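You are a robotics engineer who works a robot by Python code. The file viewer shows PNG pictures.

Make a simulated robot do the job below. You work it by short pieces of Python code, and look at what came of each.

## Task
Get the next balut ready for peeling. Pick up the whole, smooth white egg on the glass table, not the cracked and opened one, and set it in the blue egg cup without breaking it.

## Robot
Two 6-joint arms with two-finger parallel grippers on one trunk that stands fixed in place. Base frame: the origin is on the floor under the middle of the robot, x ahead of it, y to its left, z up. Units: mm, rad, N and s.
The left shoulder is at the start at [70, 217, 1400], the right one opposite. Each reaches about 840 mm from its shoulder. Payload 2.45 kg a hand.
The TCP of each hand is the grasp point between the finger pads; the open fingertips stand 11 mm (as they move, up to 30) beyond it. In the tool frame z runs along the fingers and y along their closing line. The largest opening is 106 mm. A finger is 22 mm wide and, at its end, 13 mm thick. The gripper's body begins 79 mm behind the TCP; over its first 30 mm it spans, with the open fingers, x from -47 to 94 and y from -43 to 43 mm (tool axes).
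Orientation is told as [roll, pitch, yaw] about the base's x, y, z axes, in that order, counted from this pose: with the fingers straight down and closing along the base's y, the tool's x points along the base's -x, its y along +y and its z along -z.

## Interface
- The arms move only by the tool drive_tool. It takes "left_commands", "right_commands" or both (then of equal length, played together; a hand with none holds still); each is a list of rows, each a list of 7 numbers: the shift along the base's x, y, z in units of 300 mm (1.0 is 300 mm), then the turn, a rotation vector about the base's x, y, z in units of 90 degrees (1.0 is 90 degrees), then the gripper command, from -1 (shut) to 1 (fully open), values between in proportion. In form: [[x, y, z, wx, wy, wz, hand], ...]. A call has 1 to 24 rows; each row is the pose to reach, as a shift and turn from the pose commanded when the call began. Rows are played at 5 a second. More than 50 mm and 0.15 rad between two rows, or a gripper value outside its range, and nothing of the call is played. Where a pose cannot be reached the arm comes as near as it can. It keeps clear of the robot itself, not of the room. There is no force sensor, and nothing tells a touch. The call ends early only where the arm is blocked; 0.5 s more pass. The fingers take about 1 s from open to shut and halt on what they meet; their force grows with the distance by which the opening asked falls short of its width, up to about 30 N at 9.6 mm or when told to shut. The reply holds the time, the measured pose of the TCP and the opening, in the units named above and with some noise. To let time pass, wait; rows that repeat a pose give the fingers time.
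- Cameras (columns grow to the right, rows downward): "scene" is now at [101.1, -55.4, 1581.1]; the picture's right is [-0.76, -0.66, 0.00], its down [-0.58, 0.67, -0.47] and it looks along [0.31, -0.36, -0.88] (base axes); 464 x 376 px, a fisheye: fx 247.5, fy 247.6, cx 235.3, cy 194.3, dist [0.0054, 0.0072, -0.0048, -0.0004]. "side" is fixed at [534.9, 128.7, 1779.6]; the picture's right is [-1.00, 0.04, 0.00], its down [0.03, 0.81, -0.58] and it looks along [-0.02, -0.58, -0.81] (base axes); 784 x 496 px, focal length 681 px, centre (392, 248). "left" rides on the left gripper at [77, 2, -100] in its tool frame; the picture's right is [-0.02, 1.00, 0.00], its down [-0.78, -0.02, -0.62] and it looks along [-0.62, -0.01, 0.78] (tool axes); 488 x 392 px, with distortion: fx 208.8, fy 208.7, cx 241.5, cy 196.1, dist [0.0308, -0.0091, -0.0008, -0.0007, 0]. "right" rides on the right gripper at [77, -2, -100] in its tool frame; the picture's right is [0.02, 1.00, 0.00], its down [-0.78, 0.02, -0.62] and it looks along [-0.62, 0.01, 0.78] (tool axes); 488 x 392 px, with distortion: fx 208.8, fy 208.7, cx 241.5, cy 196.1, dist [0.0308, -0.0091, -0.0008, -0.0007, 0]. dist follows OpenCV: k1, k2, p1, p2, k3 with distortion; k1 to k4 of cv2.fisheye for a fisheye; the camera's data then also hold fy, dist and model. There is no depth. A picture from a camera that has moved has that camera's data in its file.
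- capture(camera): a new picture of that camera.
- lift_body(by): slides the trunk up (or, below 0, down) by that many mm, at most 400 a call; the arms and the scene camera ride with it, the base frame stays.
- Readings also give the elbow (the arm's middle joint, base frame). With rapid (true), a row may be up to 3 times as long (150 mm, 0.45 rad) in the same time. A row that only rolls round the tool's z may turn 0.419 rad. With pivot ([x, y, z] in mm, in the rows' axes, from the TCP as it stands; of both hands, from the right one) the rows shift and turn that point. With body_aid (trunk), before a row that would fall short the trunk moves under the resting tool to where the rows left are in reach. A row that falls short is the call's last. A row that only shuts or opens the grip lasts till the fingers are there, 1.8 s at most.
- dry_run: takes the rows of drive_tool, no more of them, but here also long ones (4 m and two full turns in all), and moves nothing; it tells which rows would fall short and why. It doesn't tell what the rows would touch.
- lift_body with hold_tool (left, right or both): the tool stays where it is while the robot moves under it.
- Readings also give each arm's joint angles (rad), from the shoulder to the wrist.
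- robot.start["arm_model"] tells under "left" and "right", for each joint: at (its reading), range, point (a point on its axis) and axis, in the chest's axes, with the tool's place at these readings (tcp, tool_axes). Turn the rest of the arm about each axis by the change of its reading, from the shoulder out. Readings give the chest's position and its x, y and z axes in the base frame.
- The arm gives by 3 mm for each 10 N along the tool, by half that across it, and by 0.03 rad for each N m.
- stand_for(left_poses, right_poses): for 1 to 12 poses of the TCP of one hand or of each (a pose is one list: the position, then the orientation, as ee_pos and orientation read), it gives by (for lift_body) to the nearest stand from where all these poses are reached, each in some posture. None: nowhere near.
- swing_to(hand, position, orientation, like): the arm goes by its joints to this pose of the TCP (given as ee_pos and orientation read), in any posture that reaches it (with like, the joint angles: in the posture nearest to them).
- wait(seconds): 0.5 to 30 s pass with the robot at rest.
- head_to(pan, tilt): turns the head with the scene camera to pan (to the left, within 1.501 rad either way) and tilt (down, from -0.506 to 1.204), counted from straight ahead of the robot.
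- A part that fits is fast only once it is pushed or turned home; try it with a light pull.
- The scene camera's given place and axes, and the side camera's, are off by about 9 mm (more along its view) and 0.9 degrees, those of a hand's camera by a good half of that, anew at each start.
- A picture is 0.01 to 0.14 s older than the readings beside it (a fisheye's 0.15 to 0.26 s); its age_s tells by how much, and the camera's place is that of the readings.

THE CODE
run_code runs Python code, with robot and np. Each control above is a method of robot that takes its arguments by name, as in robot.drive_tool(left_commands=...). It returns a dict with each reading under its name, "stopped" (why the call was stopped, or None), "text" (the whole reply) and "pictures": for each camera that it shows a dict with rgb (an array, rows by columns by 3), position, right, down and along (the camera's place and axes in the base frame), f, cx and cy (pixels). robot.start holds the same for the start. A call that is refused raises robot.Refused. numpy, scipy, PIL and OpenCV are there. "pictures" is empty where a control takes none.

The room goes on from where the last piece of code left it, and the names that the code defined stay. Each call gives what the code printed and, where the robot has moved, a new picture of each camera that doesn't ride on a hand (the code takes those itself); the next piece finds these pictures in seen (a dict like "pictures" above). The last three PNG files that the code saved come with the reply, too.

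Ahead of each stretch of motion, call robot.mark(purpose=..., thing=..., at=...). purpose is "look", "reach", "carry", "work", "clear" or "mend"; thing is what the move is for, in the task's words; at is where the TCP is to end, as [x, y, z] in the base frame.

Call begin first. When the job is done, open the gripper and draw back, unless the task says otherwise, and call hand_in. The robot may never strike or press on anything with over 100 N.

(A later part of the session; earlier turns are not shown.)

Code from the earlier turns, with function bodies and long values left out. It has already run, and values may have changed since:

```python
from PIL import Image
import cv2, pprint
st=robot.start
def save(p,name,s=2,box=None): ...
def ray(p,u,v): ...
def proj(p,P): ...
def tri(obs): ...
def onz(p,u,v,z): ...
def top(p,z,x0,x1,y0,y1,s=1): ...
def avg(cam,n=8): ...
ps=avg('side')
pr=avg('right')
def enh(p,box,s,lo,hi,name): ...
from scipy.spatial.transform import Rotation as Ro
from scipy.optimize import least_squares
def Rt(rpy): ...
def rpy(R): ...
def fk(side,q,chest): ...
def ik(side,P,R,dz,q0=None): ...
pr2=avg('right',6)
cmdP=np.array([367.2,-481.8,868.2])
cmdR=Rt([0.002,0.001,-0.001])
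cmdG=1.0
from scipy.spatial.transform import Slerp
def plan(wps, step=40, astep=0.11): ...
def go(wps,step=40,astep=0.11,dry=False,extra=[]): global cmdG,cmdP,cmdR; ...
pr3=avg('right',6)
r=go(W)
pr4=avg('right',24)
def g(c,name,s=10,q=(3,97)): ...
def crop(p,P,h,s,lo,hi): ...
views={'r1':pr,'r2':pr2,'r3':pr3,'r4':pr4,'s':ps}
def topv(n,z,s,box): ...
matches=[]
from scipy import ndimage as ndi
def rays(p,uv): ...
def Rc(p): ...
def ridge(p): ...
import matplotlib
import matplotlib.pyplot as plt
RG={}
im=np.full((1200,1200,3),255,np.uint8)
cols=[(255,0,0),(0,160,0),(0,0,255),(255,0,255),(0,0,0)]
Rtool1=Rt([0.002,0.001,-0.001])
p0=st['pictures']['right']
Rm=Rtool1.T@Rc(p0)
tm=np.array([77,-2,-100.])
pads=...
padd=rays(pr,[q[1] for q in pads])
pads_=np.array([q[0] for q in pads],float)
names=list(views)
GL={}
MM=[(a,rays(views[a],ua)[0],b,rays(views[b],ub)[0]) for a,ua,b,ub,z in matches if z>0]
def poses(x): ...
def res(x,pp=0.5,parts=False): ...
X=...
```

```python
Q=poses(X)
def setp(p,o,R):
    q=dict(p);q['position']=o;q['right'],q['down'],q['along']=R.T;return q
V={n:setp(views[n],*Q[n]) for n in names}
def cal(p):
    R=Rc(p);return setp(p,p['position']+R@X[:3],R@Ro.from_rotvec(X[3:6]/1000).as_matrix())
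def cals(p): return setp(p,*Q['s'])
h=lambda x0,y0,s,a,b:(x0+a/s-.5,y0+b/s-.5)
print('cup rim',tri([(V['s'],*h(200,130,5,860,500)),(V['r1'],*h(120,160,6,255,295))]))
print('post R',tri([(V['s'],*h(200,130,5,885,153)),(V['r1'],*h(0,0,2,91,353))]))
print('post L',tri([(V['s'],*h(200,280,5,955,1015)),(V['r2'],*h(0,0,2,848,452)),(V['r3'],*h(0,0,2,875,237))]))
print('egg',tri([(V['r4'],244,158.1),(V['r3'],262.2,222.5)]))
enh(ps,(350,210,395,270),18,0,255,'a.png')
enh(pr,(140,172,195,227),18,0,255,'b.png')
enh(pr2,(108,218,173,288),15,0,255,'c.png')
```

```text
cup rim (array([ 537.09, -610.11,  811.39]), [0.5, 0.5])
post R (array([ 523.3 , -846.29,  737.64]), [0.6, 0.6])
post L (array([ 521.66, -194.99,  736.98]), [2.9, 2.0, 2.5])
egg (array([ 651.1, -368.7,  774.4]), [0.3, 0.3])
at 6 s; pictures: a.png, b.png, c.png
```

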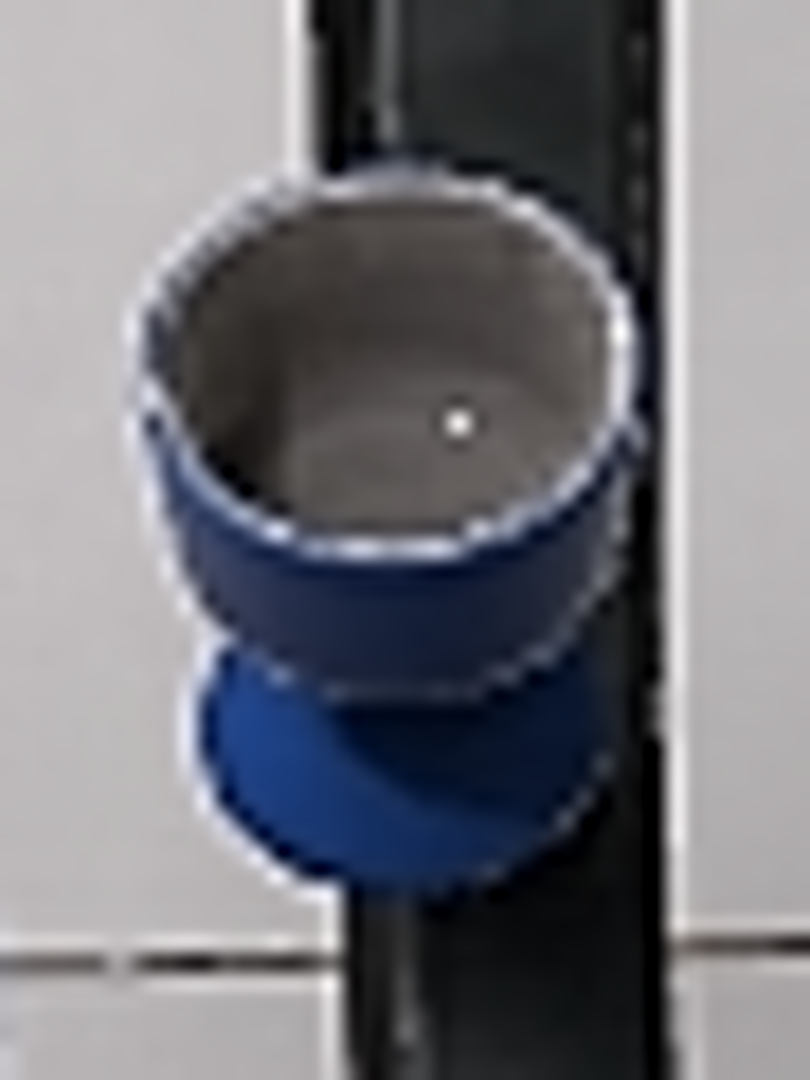

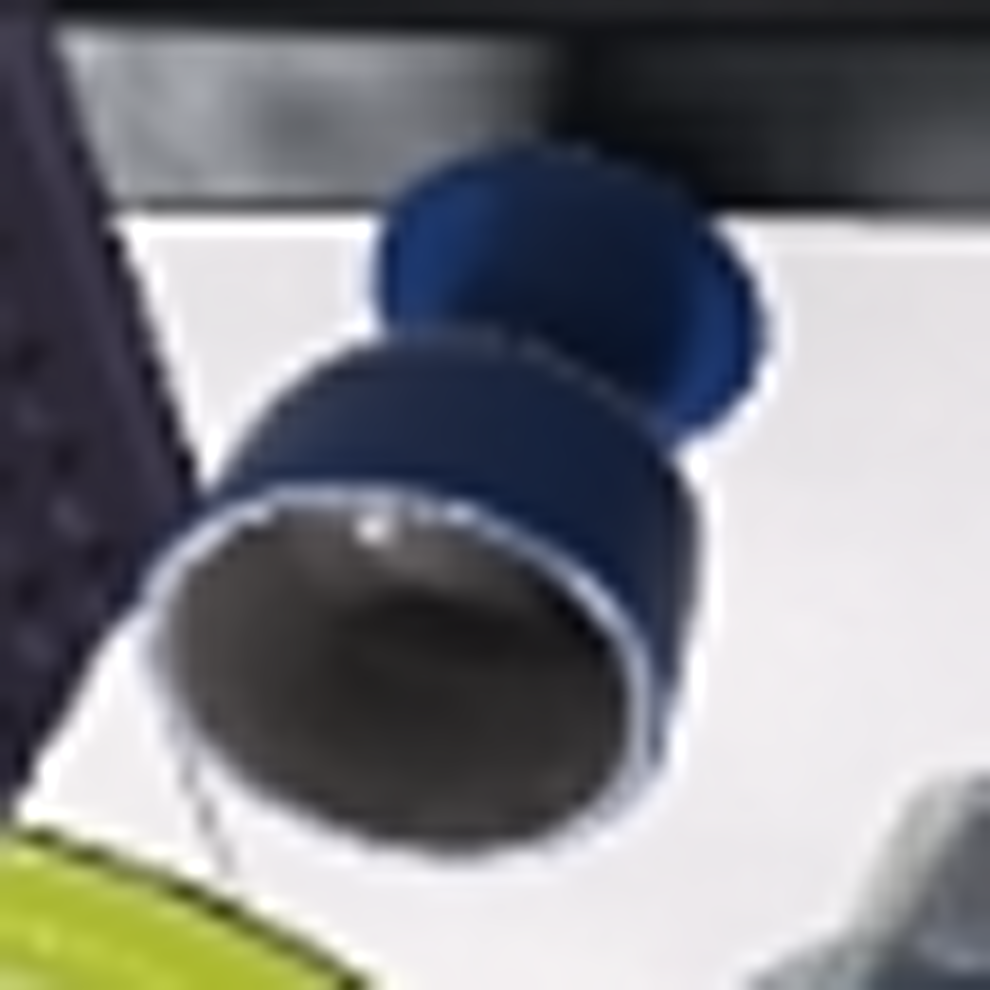

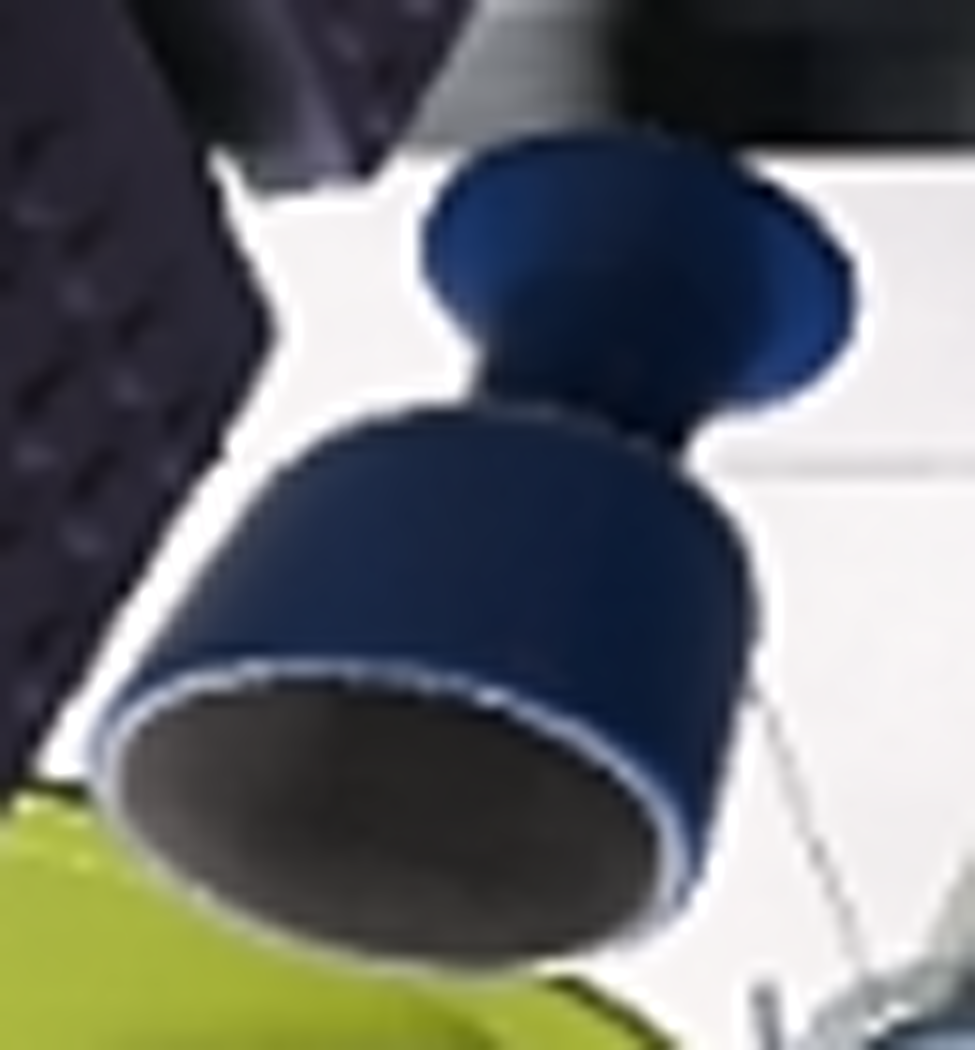

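```python
def H(x0,y0,s,pts): return np.array([h(x0,y0,s,*q) for q in pts])
def wr(p,uv): return np.array(p['position']),rays(p,uv)@Rc(p).T
def fitcirc(obs,c0):
    R_=[wr(p,uv) for p,uv in obs]
    def f(c): return np.concatenate([np.linalg.norm((o+d*((c[2]-o[2])/d[:,2:]))[:,:2]-c[:2],axis=1)-c[3] for o,d in R_])
    s=least_squares(f,c0);return s.x,np.std(s.fun)
rim=[(V['s'],H(350,210,18,[(400,180),(520,205),(600,275),(625,345),(595,450),(500,525),(380,548),(270,525),(175,440),(145,350),(190,255),(290,192)])),
(V['r1'],H(140,172,18,[(350,490),(470,512),(580,580),(640,690),(620,790),(550,848),(450,862),(300,820),(190,730),(155,640),(190,550),(260,502)])),
(V['r2'],H(108,218,15,[(330,667),(480,690),(620,770),(678,870),(640,940),(470,975),(300,945),(160,865),(103,785),(140,715),(230,675)]))]
print('rim',fitcirc(rim,[537,-610,811,24]))
foot=[(V['s'],H(350,210,18,[(210,670),(195,740),(225,825),(300,880),(400,897),(510,868),(590,800),(612,730)])),
(V['r1'],H(140,172,18,[(378,300),(378,230),(430,168),(530,143),(650,175),(735,245),(765,320),(745,400),(700,438)])),
(V['r2'],H(108,218,15,[(450,315),(422,250),(455,178),(540,138),(620,130),(740,165),(820,225),(856,300),(830,370),(760,408)]))]
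print('foot',fitcirc(foot,[537,-610,745,21]))
sil=[(V['r4'],H(206,121,12,[(250,341),(285,300),(320,268),(370,238),(420,221),(465,217),(510,223),(560,240),(600,265),(628,286)])),
(V['r3'],H(230,187,15,[(272,463),(292,420),(325,378),(360,346),(392,325),(560,316),(595,323),(635,350),(672,388),(703,432)])),
(V['r1'],H(266,216,25,[(332,430),(370,385),(415,348)]))]
SR=[wr(p,uv) for p,uv in sil]
def eres(c,a,L,ax,SR=SR):
    M=np.eye(3)+(a/L-1)*np.outer(ax,ax);out=[]
    for o,d in SR:
        oo=M@(o-c);dd=d@M;dd/=np.linalg.norm(dd,axis=1)[:,None];out.append(np.linalg.norm(np.cross(oo,dd),axis=1)-a)
    return np.concatenate(out)
for yaw in range(-90,90,15):
    ax=np.array([np.cos(np.radians(yaw)),np.sin(np.radians(yaw)),0])
    s=least_squares(lambda c:eres(c[:3],c[3],c[3]*1.32,ax),[655,-368,768,22]);print(yaw,s.x,np.std(s.fun).round(3))
ax=np.array([0,0,1.]);s=least_squares(lambda c:eres(c[:3],c[3],c[3]*1.32,ax),[655,-368,768,22]);print('up',s.x,np.std(s.fun).round(3))
```

```text
rim (array([ 538.35, -610.61,  810.75,   23.12]), np.float64(0.6729793610735957))
foot (array([ 537.84, -610.13,  750.63,   20.92]), np.float64(0.39967903020776463))
-90 [ 650.63 -368.17  766.62   14.6 ] 0.305
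-75 [ 650.49 -369.37  766.82   14.49] 0.312
-60 [ 651.56 -370.38  767.52   15.29] 0.44
-45 [ 654.   -371.05  768.5    16.95] 0.528
-30 [ 657.65 -371.02  769.44   19.23] 0.517
-15 [ 661.61 -369.95  770.01   21.56] 0.413
0 [ 664.35 -367.94  770.03   23.1 ] 0.262
15 [ 664.57 -365.79  769.61   23.22] 0.211
30 [ 662.17 -364.47  768.97   21.9 ] 0.344
45 [ 658.32 -364.44  768.28   19.68] 0.47
60 [ 654.59 -365.43  767.56   17.37] 0.5
75 [ 651.96 -366.81  766.93   15.58] 0.423
up [ 655.52 -368.06  777.26   22.43] 0.184
at 6 s; pictures: none, as the robot has not moved
```

```python
for nm,a,b in (('flap corner',(630,600),(552,372)),('crease end',(630,712),(565,560)),('peak',(712,490),(650,282)),('fold',(805,860),(772,795)),('left dent',(160,690),(130,650)),('flap edge mid',(450,565),(400,375))):
    print(nm,tri([(V['r3'],*h(230,187,15,*a)),(V['r4'],*h(206,121,12,*b))]))
im=cv2.resize(np.clip((ps['f32'][325:405,260:345]-110)/120*255,0,255).astype(np.uint8),None,fx=12,fy=12,interpolation=cv2.INTER_CUBIC)
def ell(c,a,L,ax):
    u=np.random.RandomState(0).randn(3000,3);u/=np.linalg.norm(u,axis=1)[:,None]
    return c+a*u@(np.eye(3)+(L/a-1)*np.outer(ax,ax))
def draw(im,p,P,o,s,col):
    uv=(proj(p,P)-o+.5)*s;cv2.polylines(im,[cv2.convexHull(uv.astype(np.int32))],True,col,1)
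E1=ell(np.array([664.5,-366.5,770]),23.1,30.5,np.array([.985,.17,0]));E2=ell(np.array([655.5,-368,777.3]),22.4,29.6,np.array([0,0,1.]))
draw(im,V['s'],E1,(260,325),12,(255,0,0));draw(im,V['s'],E2,(260,325),12,(0,200,0));Image.fromarray(im).save('a.png')
im=cv2.resize(np.clip((pr4['f32'][120:210,200:290]-130)/100*255,0,255).astype(np.uint8),None,fx=12,fy=12,interpolation=cv2.INTER_CUBIC)
draw(im,V['r4'],E1,(200,120),12,(255,0,0));draw(im,V['r4'],E2,(200,120),12,(0,200,0));Image.fromarray(im).save('b.png')
Rz=lambda a:Ro.from_rotvec([0,0,a]).as_matrix()
for pit in (-0.5,-0.7):
  for yaw in (0,0.15):
    q,e,_=ik('right',np.array([655,-367,785]),Rt([0,pit,yaw]),-120,r['right_joint angles']);print('grasp',pit,yaw,q,round(e,1))
  for yaw in (-0.9,-0.7,-0.5,-0.2):
    for sg in (1,-1):
      q0=q.copy();q0[6]=sg*2.7
      qq,e,_=ik('right',np.array([530,-603,835]),Rt([0,-(np.pi/2+pit),yaw])@Rz(np.pi),-120,q0);print('  place',yaw,qq,round(e,1))
```

```text
flap corner (array([ 624.48, -363.07,  804.23]), [0.1, 0.1])
crease end (array([ 643.31, -360.65,  799.9 ]), [0.4, 0.4])
peak (array([ 623.34, -355.75,  793.88]), [0.2, 0.2])
fold (array([ 673.43, -340.71,  791.94]), [0.4, 0.4])
left dent (array([ 673.51, -397.87,  773.79]), [0.1, 0.1])
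flap edge mid (array([ 631.62, -374.54,  794.29]), [0.9, 0.9])
grasp -0.5 0 [ 0.53  0.29  0.    0.88  0.36 -0.95 -0.23] 0.0
grasp -0.5 0.15 [ 0.56  0.31  0.    0.83  0.48 -0.95 -0.44] 0.0
  place -0.9 [0.03 0.59 0.   1.26 2.69 0.73 1.33] 0.0
  place -0.9 [ 0.03  0.59  0.    1.26 -0.45 -0.73 -1.81] 0.0
  place -0.7 [-0.06  0.68  0.    1.29  2.82  0.53  1.23] 0.0
  place -0.7 [-0.06  0.68  0.    1.29 -0.32 -0.53 -1.91] 0.0
  place -0.5 [-0.01  0.75  0.    1.02  1.01 -0.07  3.  ] 43.1
  place -0.5 [-0.12  0.77  0.    1.27 -0.1  -0.31 -2.11] 0.0
  place -0.2 [-0.11  0.85  0.    1.12  1.84 -0.18  2.17] 0.0
  place -0.2 [-0.2   0.87  0.    1.27  0.79 -0.11 -3.  ] 24.2
grasp -0.7 0 [ 0.39  0.31  0.    1.01  0.44 -0.74 -0.24] 0.0
grasp -0.7 0.15 [ 0.41  0.34  0.    0.95  0.64 -0.76 -0.51] 0.0
  place -0.9 [ 0.78  0.57  0.    0.03  0.74 -0.08  3.  ] 104.9
  place -0.9 [ 0.08  0.66  0.    1.28 -0.08 -0.85 -2.08] 0.0
  place -0.7 [ 0.26  0.71  0.    0.76  0.96 -0.32  3.  ] 89.3
  place -0.7 [-0.01  0.74  0.    1.31  0.12 -0.68 -2.26] 0.0
  place -0.5 [ 0.08  0.79  0.    0.99  1.02 -0.37  3.  ] 51.1
  place -0.5 [-0.06  0.82  0.    1.28  0.4  -0.51 -2.56] 0.0
  place -0.2 [-0.06  0.89  0.    1.16  1.21 -0.41  2.82] 0.0
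  place -0.2 [-0.17  0.93  0.    1.32  0.84 -0.38 -3.  ] 26.6
at 6 s; pictures: a.png, b.png
```

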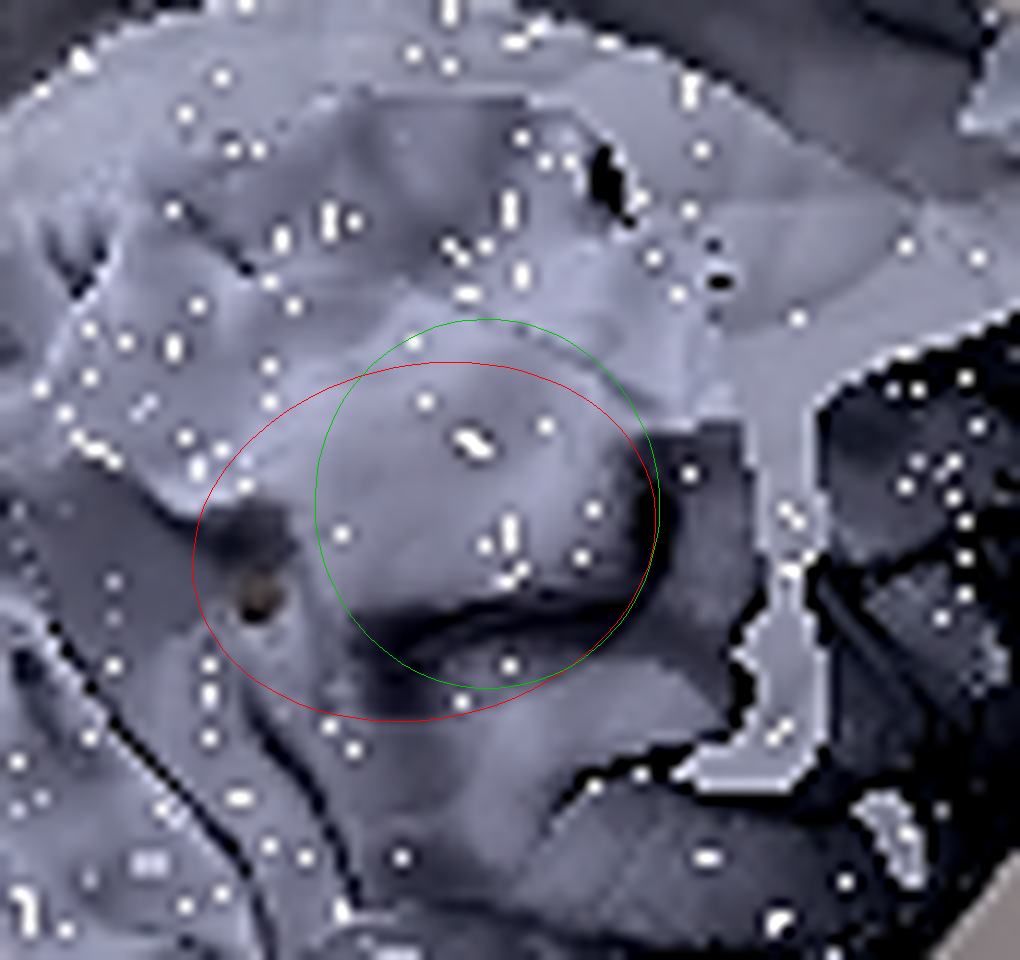

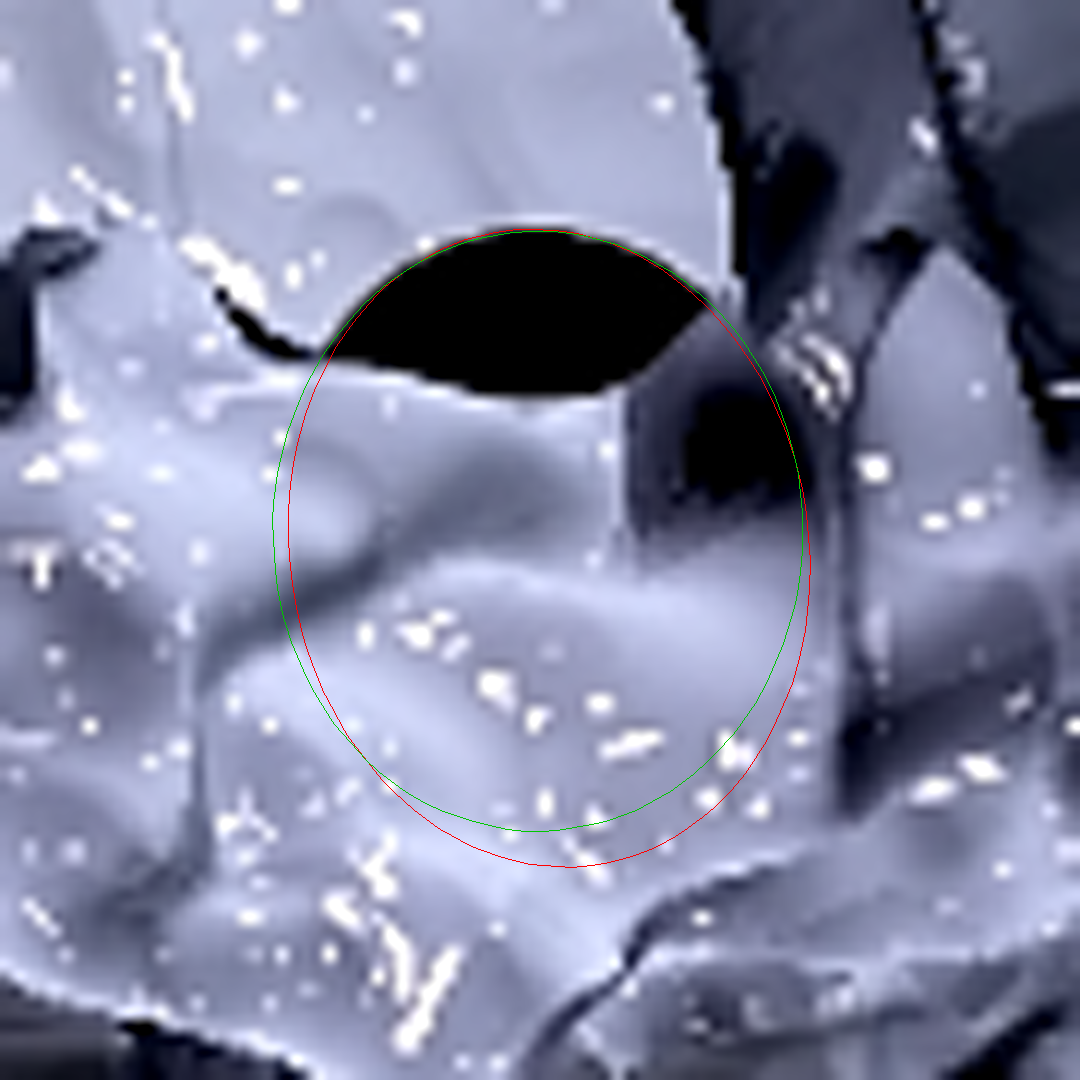

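```python
def plan(wps,step=40,astep=0.11):
    Ps=[cmdP]+[np.array(w[0],float) for w in wps];Rs=[cmdR]+[w[1] for w in wps];Gs=[cmdG]+[w[2] for w in wps]
    L=[max(np.linalg.norm(Ps[i+1]-Ps[i])/(wps[i][3] if len(wps[i])>3 else step),Ro.from_matrix(Rs[i+1]@Rs[i].T).magnitude()/astep,1e-3) for i in range(len(wps))]
    T=np.r_[0,np.cumsum(L)];n=int(np.ceil(T[-1]+0.9))
    w=np.ones(n);w[0]=.6;w[-1]=.5
    s=np.cumsum(w)/w.sum()*T[-1];s[-1]=T[-1]
    from scipy.interpolate import PchipInterpolator as PI
    fp=PI(T,np.array(Ps));sl=Slerp(T,Ro.from_matrix(np.array(Rs)))
    rows=[]
    for t in s:
        g_=Gs[min(len(Gs)-1,int(np.searchsorted(T,t)))]
        rows.append([*((fp(t)-cmdP)/300),*((sl(t)*Ro.from_matrix(cmdR).inv()).as_rotvec()/(np.pi/2)),g_])
    return [[float(x) for x in r_] for r_ in rows]
G=lambda w:2*w/106-1
EC=np.array([664.5,-366.5,770.5]);Rg=Rt([0,-0.6,0.15]);zt=Rg[:,2]
Pg=EC-Rg@[-2.5,0,19];print(Pg)
W=[(Pg-60*zt,Rg,G(70)),(Pg-24*zt,Rg,G(70),9)]
print(np.array(plan(W))*[300,300,300,1,1,1,1]);go(W,dry=True)
robot.mark(purpose='reach',thing='whole white egg',at=Pg.tolist())
r=go(W);print(cmdP)
pr5=avg('right',8);save(pr5,'right.png',2)
ps5=avg('side',4);save(ps5,'a.png',5,(200,270,420,450))
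```

```text
[ 651.85 -368.41  784.77]
[[  0.06   0.6   -4.01   0.    -0.04   0.01   0.32]
 [  0.4    1.58 -10.75   0.01  -0.1    0.03   0.32]
 [  1.02   2.51 -17.56   0.01  -0.17   0.05   0.32]
 [  1.88   3.4  -24.43   0.02  -0.23   0.07   0.32]
 [  2.95   4.25 -31.37   0.02  -0.3    0.09   0.32]
 [  4.7    5.06 -38.36   0.02  -0.32   0.09   0.32]
 [  8.46   5.82 -45.44   0.02  -0.32   0.09   0.32]
 [ 13.8    6.55 -52.58   0.02  -0.32   0.09   0.32]
 [ 20.11   7.24 -59.79   0.02  -0.32   0.09   0.32]
 [ 23.45   7.56 -63.42   0.02  -0.32   0.09   0.32]]
10 every row is in reach
None {'clock': 8.5, 'right_ee_pos': [636.6, -369.5, 806.8], 'right_orientation': [0.002, -0.6, 0.146], 'right_grip_width': 70.0, 'right_joint angles': [0.361, 0.379, 0.0, 1.136, 0.56, -0.955, -0.374], 'right_elbow': [197.3, -327.2, 1030.6], "right joints allow a turn about the tool's z of": [3.316, -2.618], 'chest position': [5.2, -2.5, 1278.9]}
[ 638.45 -370.44  804.58]
at 9 s; pictures: scene, side, right.png, a.png
```

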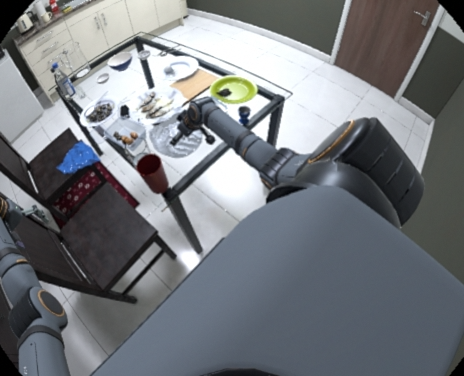

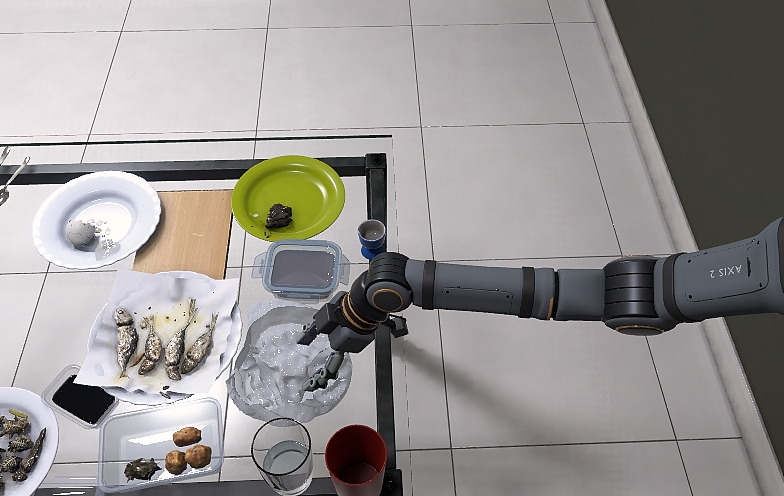

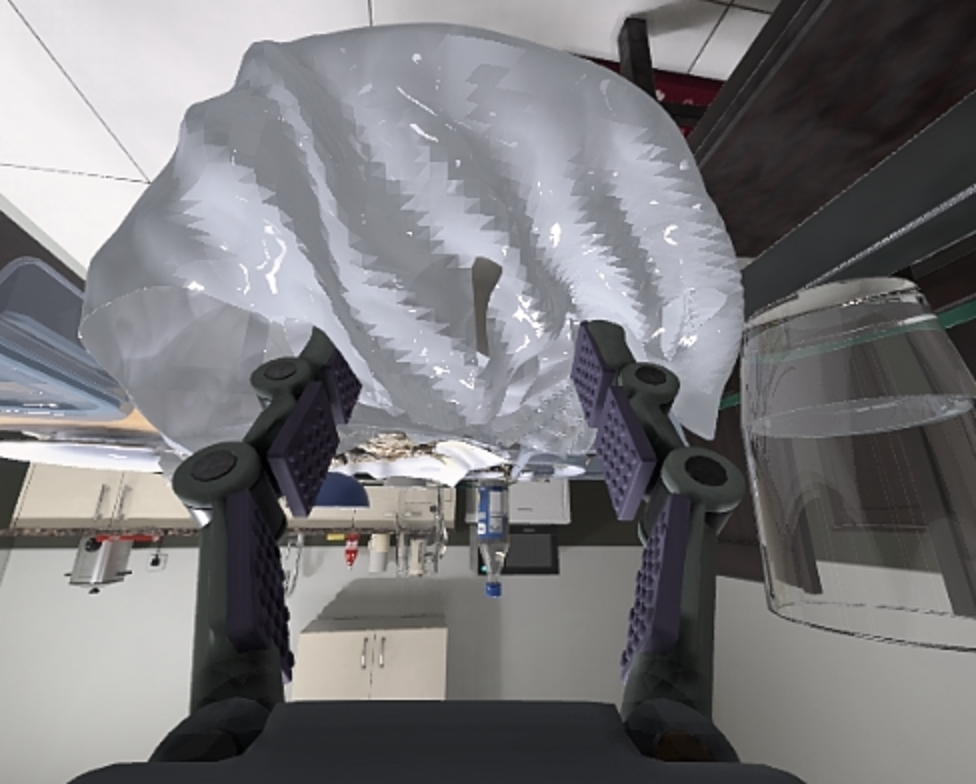

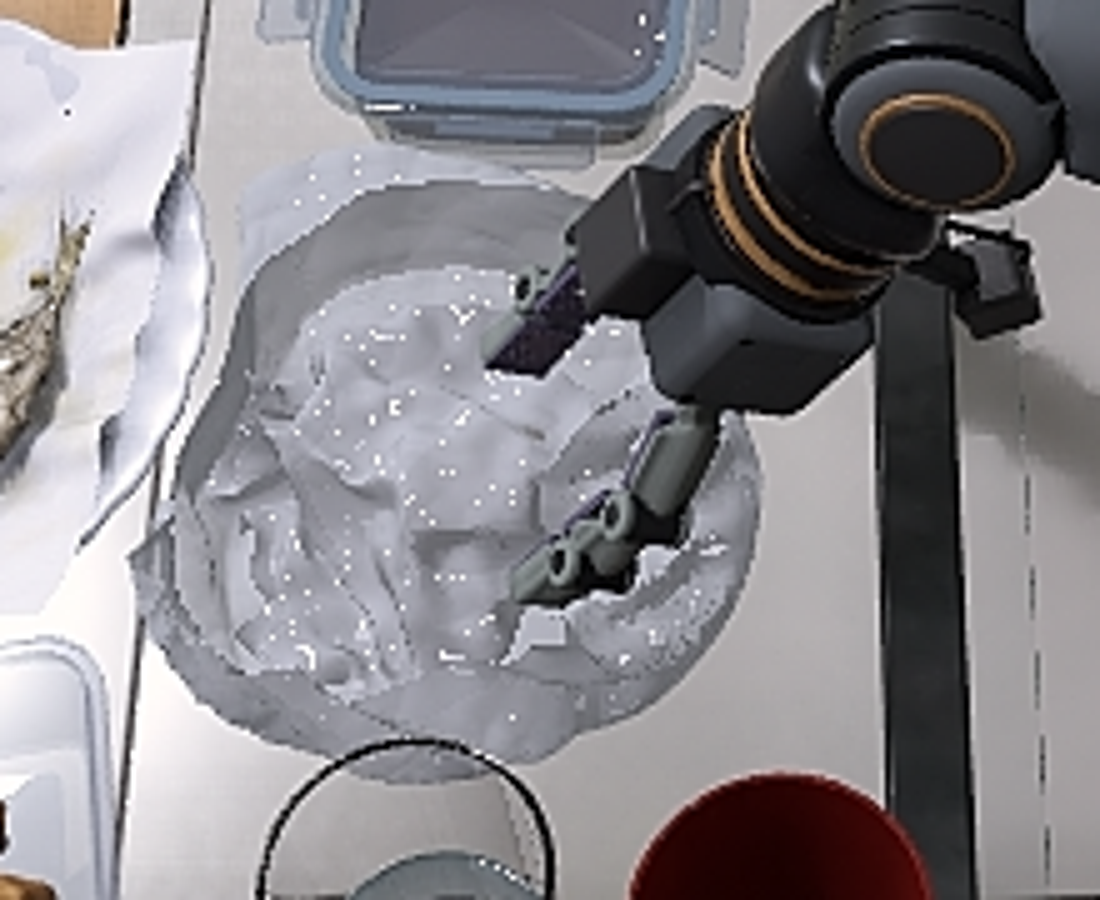

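```python
ps5=avg('side',12);pr5=avg('right',12)
enh(ps5,(215,290,375,435),8,110,230,'a.png')
enh(pr5,(30,0,390,260),3.5,80,230,'b.png')
im=np.array(Image.open('b.png'));draw(im,cal(pr5),E1,(30,0),3.5,(255,0,0));Image.fromarray(im).save('b.png')
im=np.array(Image.open('a.png'));draw(im,V['s'],E1,(215,290),8,(255,0,0));Image.fromarray(im).save('a.png')
p=dict(pr4);a=np.clip((pr4['f32'][50:250,135:350]-80)/150*255,0,255).astype(np.uint8)[::-1,::-1]
Image.fromarray(cv2.resize(a,None,fx=6,fy=6,interpolation=cv2.INTER_CUBIC)).save('c.png')
```

```text
at 9 s; pictures: b.png, a.png, c.png
```

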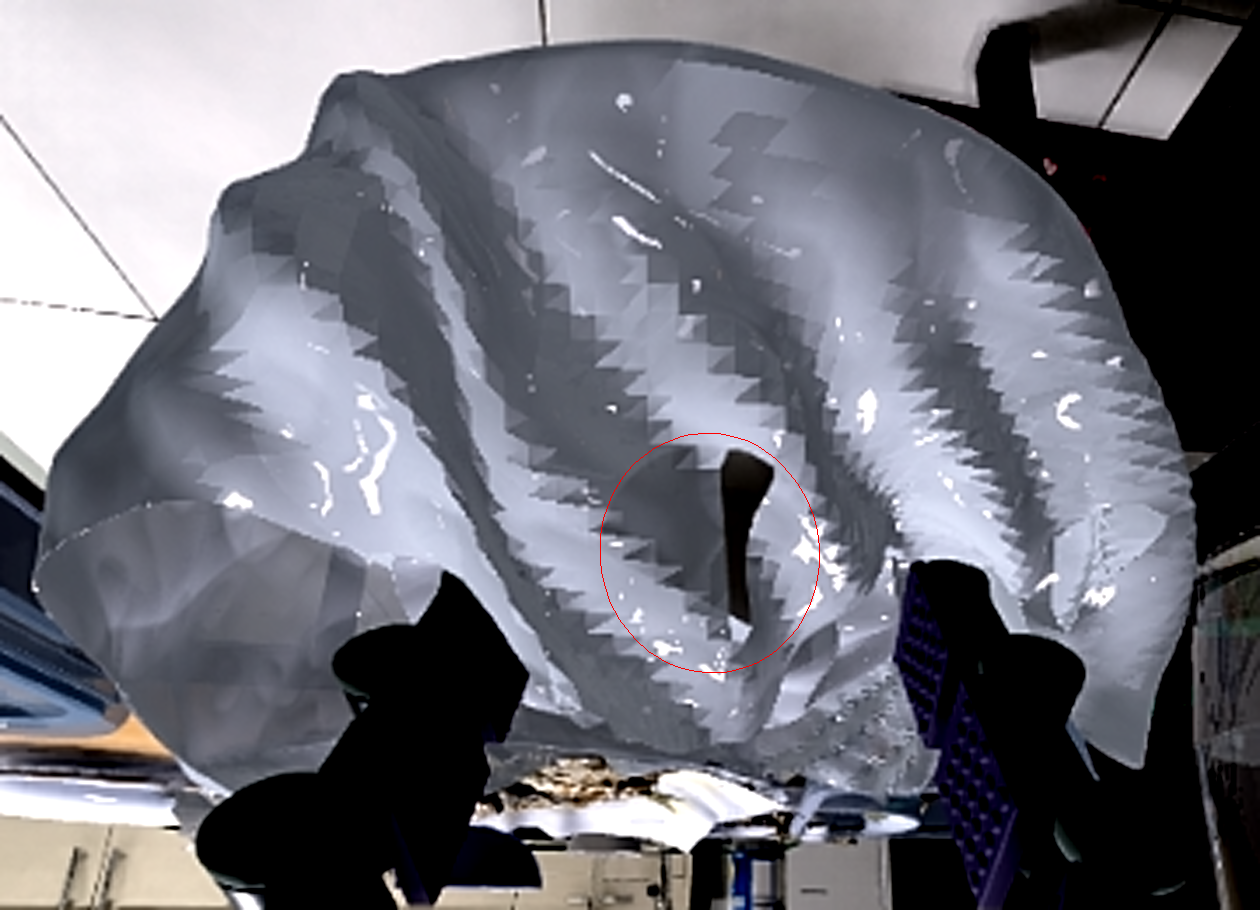

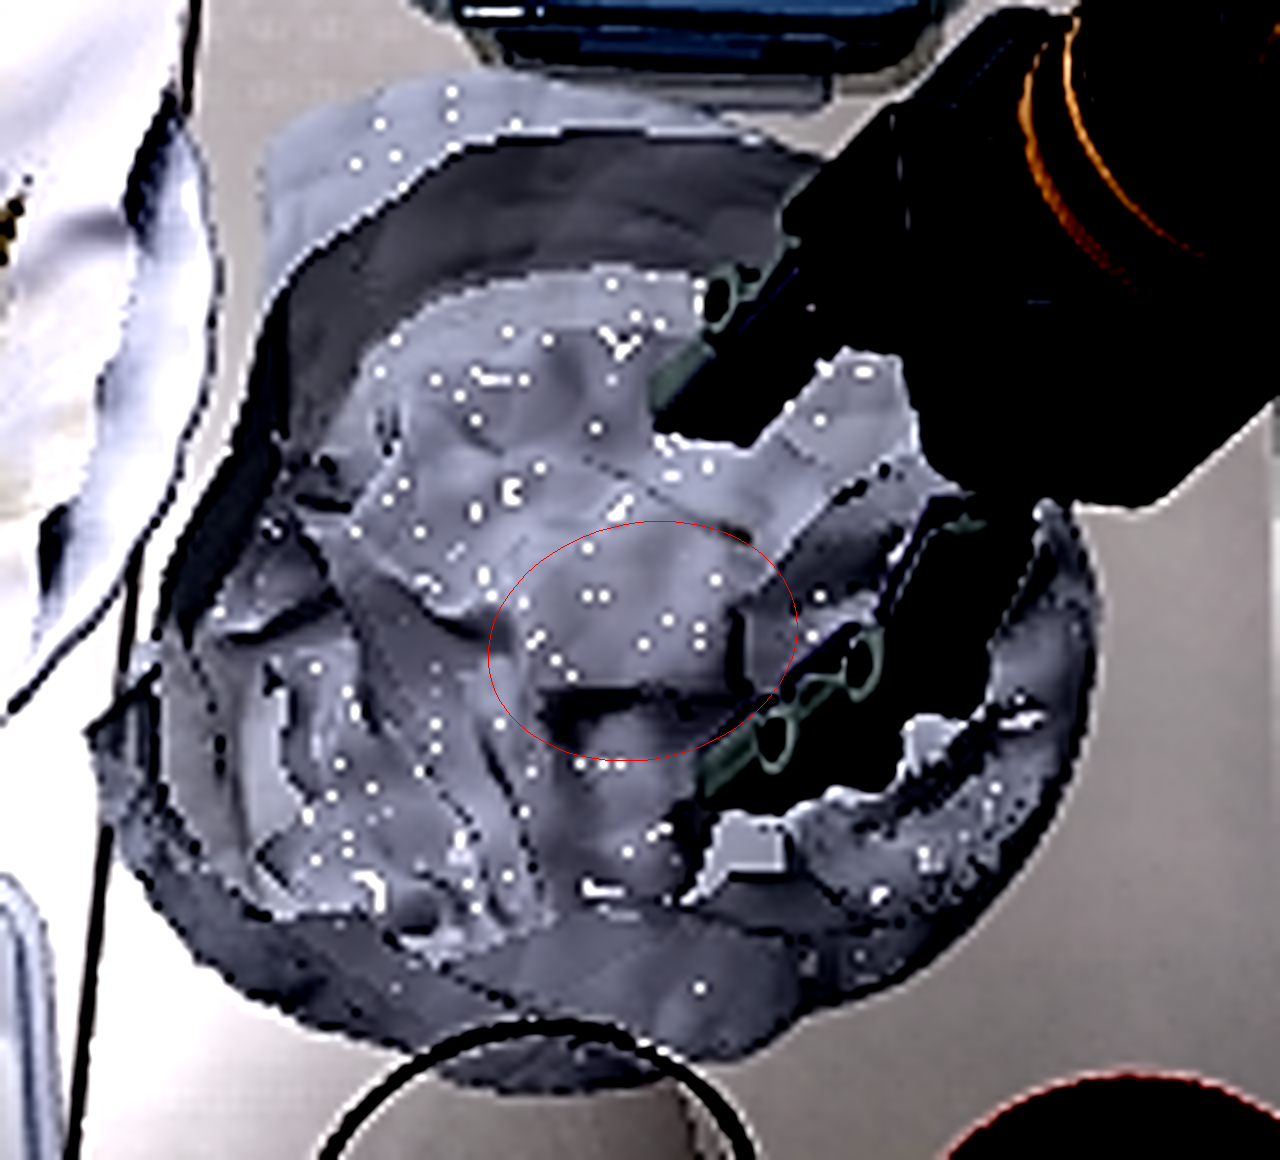

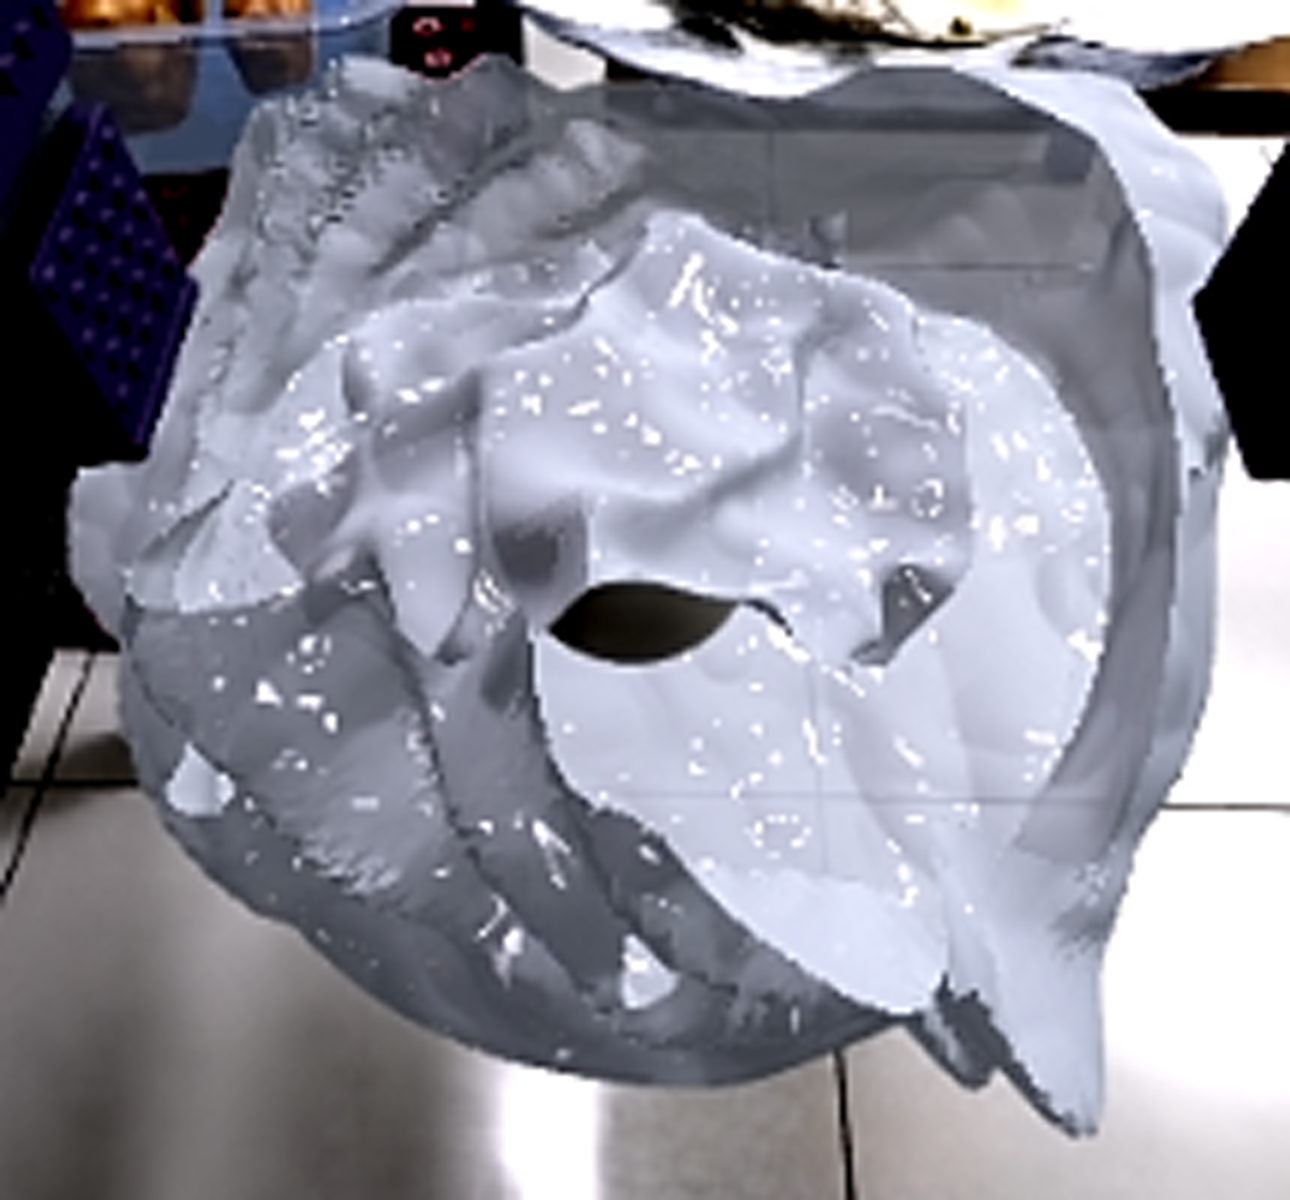

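```python
W=[(cmdP-22*zt+[0,0,4],Rg,G(70),15),([622,-382,862],Rt([0,-0.15,0.1]),G(70),25)]
go(W,dry=True)
robot.mark(purpose='mend',thing='plastic bag over the whole white egg',at=[622,-382,862])
r=go(W)
pr6=avg('right',10);ps6=avg('side',6)
def show(p,name,box=(125,30,365,260),s=5,lo=70,hi=235,P=None):
    a=np.clip((p['f32'][box[1]:box[3],box[0]:box[2]]-lo)/(hi-lo)*255,0,255).astype(np.uint8)
    im=cv2.resize(a,None,fx=s,fy=s,interpolation=cv2.INTER_CUBIC)
    if P is not None: draw(im,cal(p) if p.get('model')=='radial' else cals(p),P,box[:2],s,(255,0,0))
    Image.fromarray(im[::-1,::-1] if p.get('model')=='radial' else im).save(name)
show(pr6,'b.png',P=E1);show(ps6,'a.png',(215,290,375,435),8,110,230,P=E1)
```

```text
7 every row is in reach
None {'clock': 10.4, 'right_ee_pos': [619.5, -380.8, 863.8], 'right_orientation': [0.003, -0.148, 0.097], 'right_grip_width': 70.0, 'right_joint angles': [0.667, 0.34, 0.0, 0.983, 0.312, -1.527, -0.284], 'right_elbow': [267.3, -313.8, 1078.1], "right joints allow a turn about the tool's z of": [3.142, -2.618], 'chest position': [5.5, -2.4, 1278.9]}
at 10 s; pictures: scene, side, b.png, a.png
```

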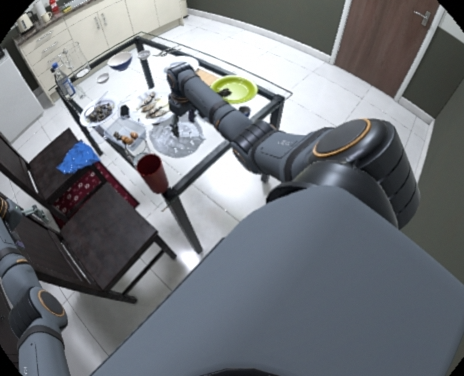

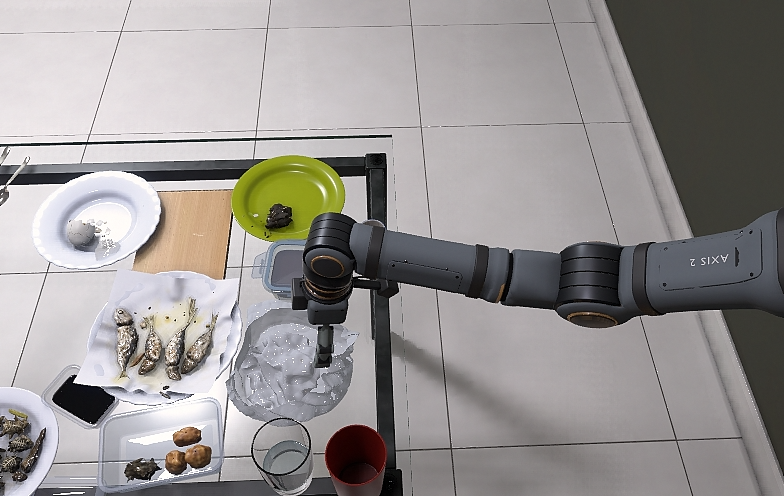

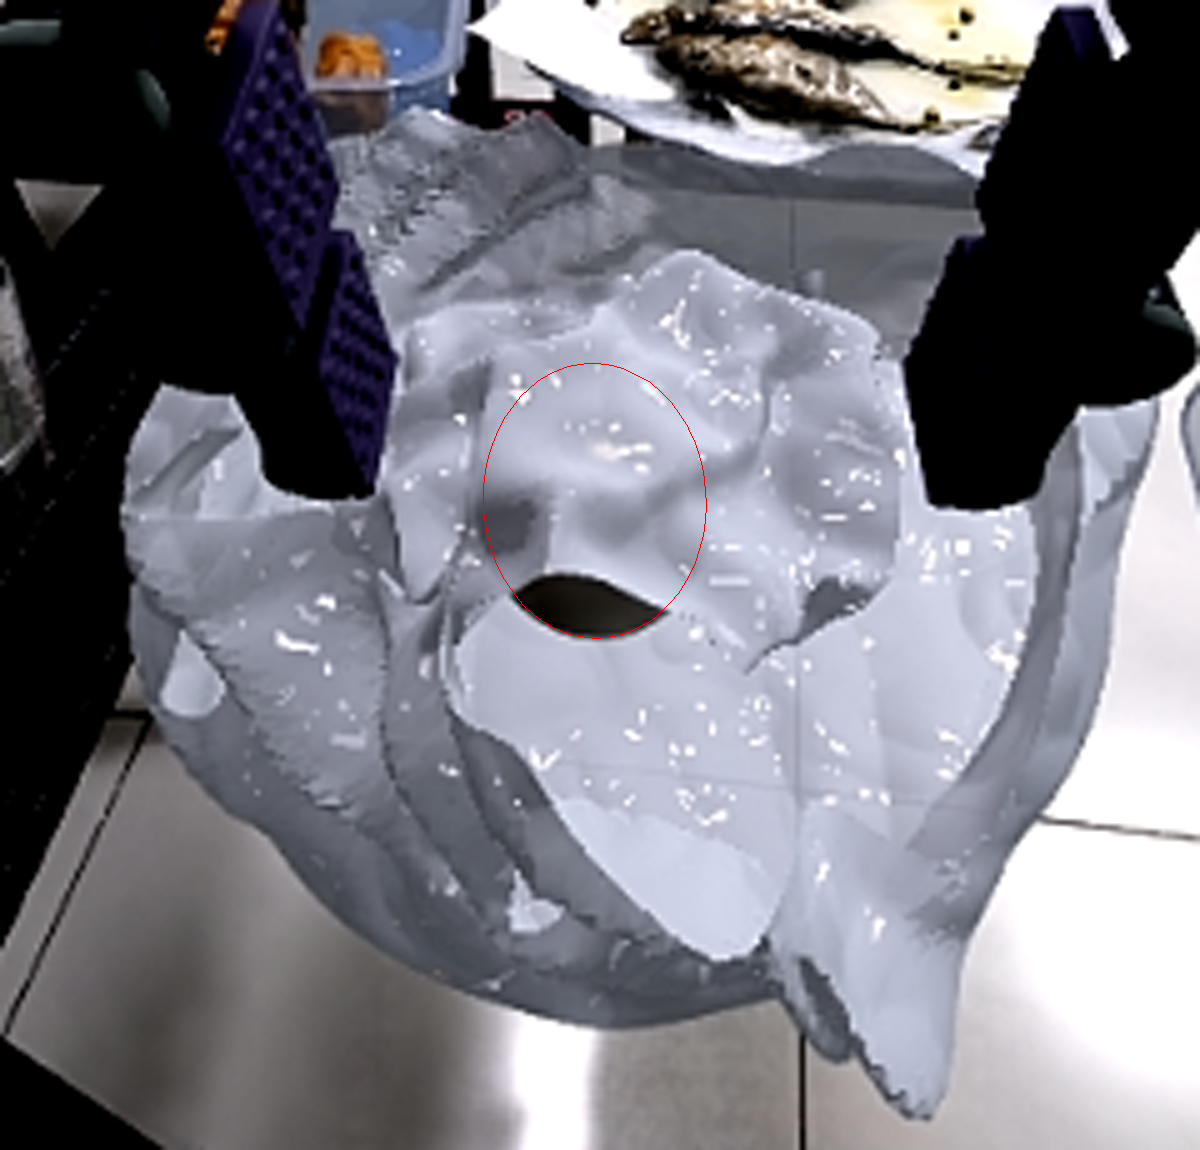

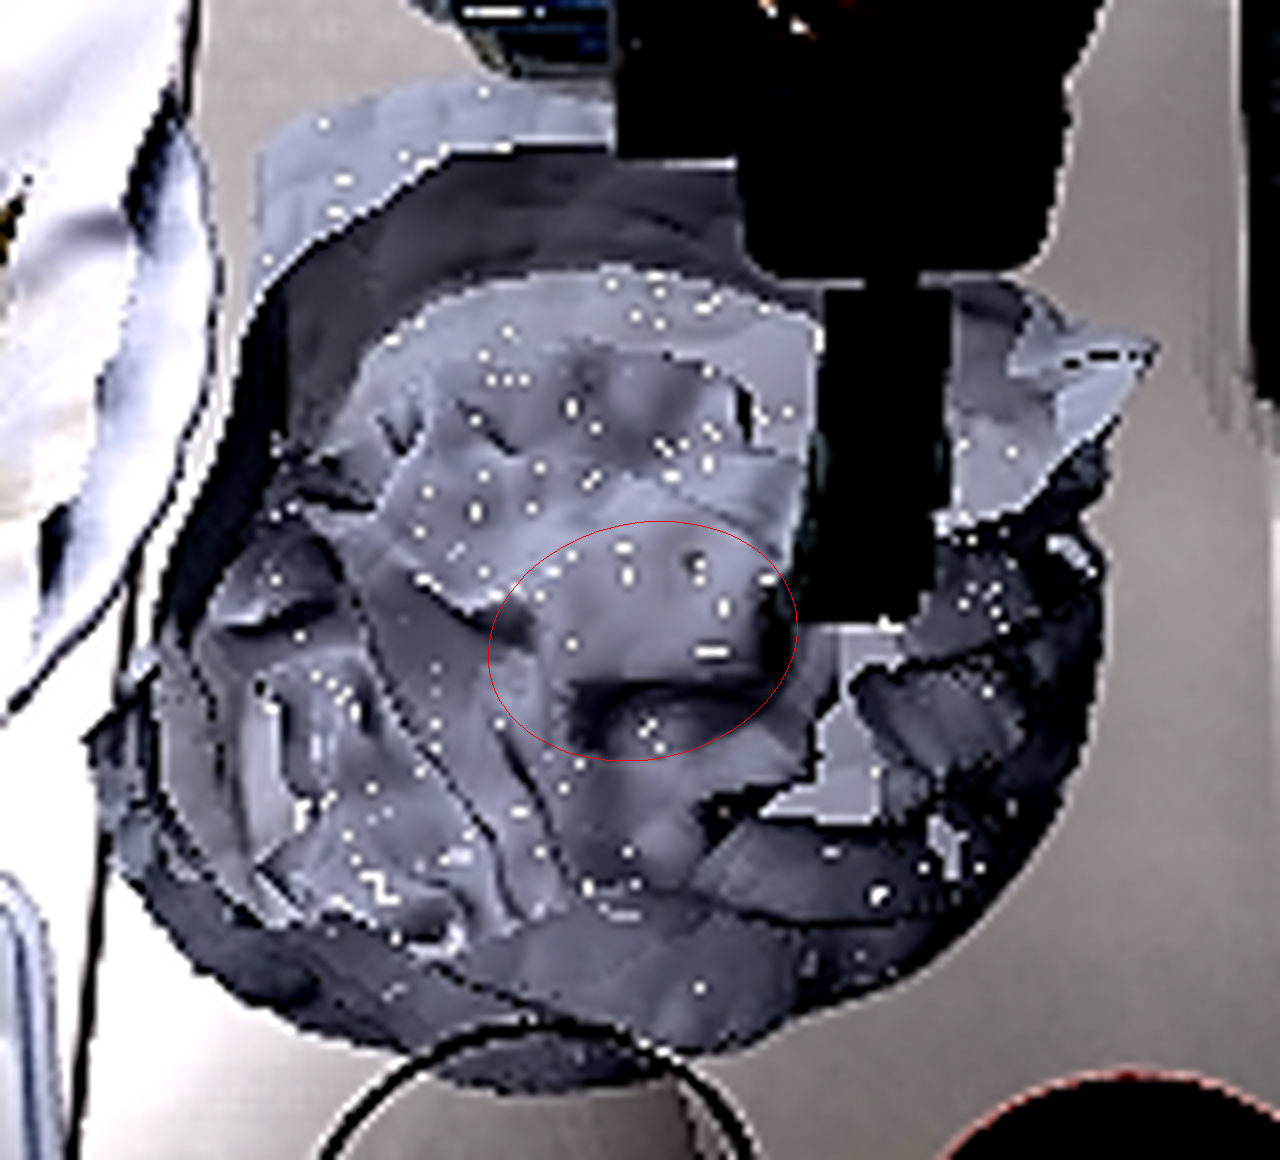

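```python
V['r6']=cal(pr6);V['s6']=cals(ps6)
def gridshow(p,box,s,lo,hi,name,flip=False):
    a=np.clip((p['f32'][box[1]:box[3],box[0]:box[2]]-lo)/(hi-lo)*255,0,255).astype(np.uint8)
    im=cv2.resize(a,None,fx=s,fy=s,interpolation=cv2.INTER_CUBIC);Image.fromarray(im).save(name)
gridshow(pr3,(200,165,300,250),12,120,235,'a.png')
gridshow(pr4,(160,70,300,190),9,120,235,'b.png')
gridshow(pr6,(170,50,310,170),9,120,235,'c.png')
```

```text
at 10 s; pictures: a.png, b.png, c.png
```

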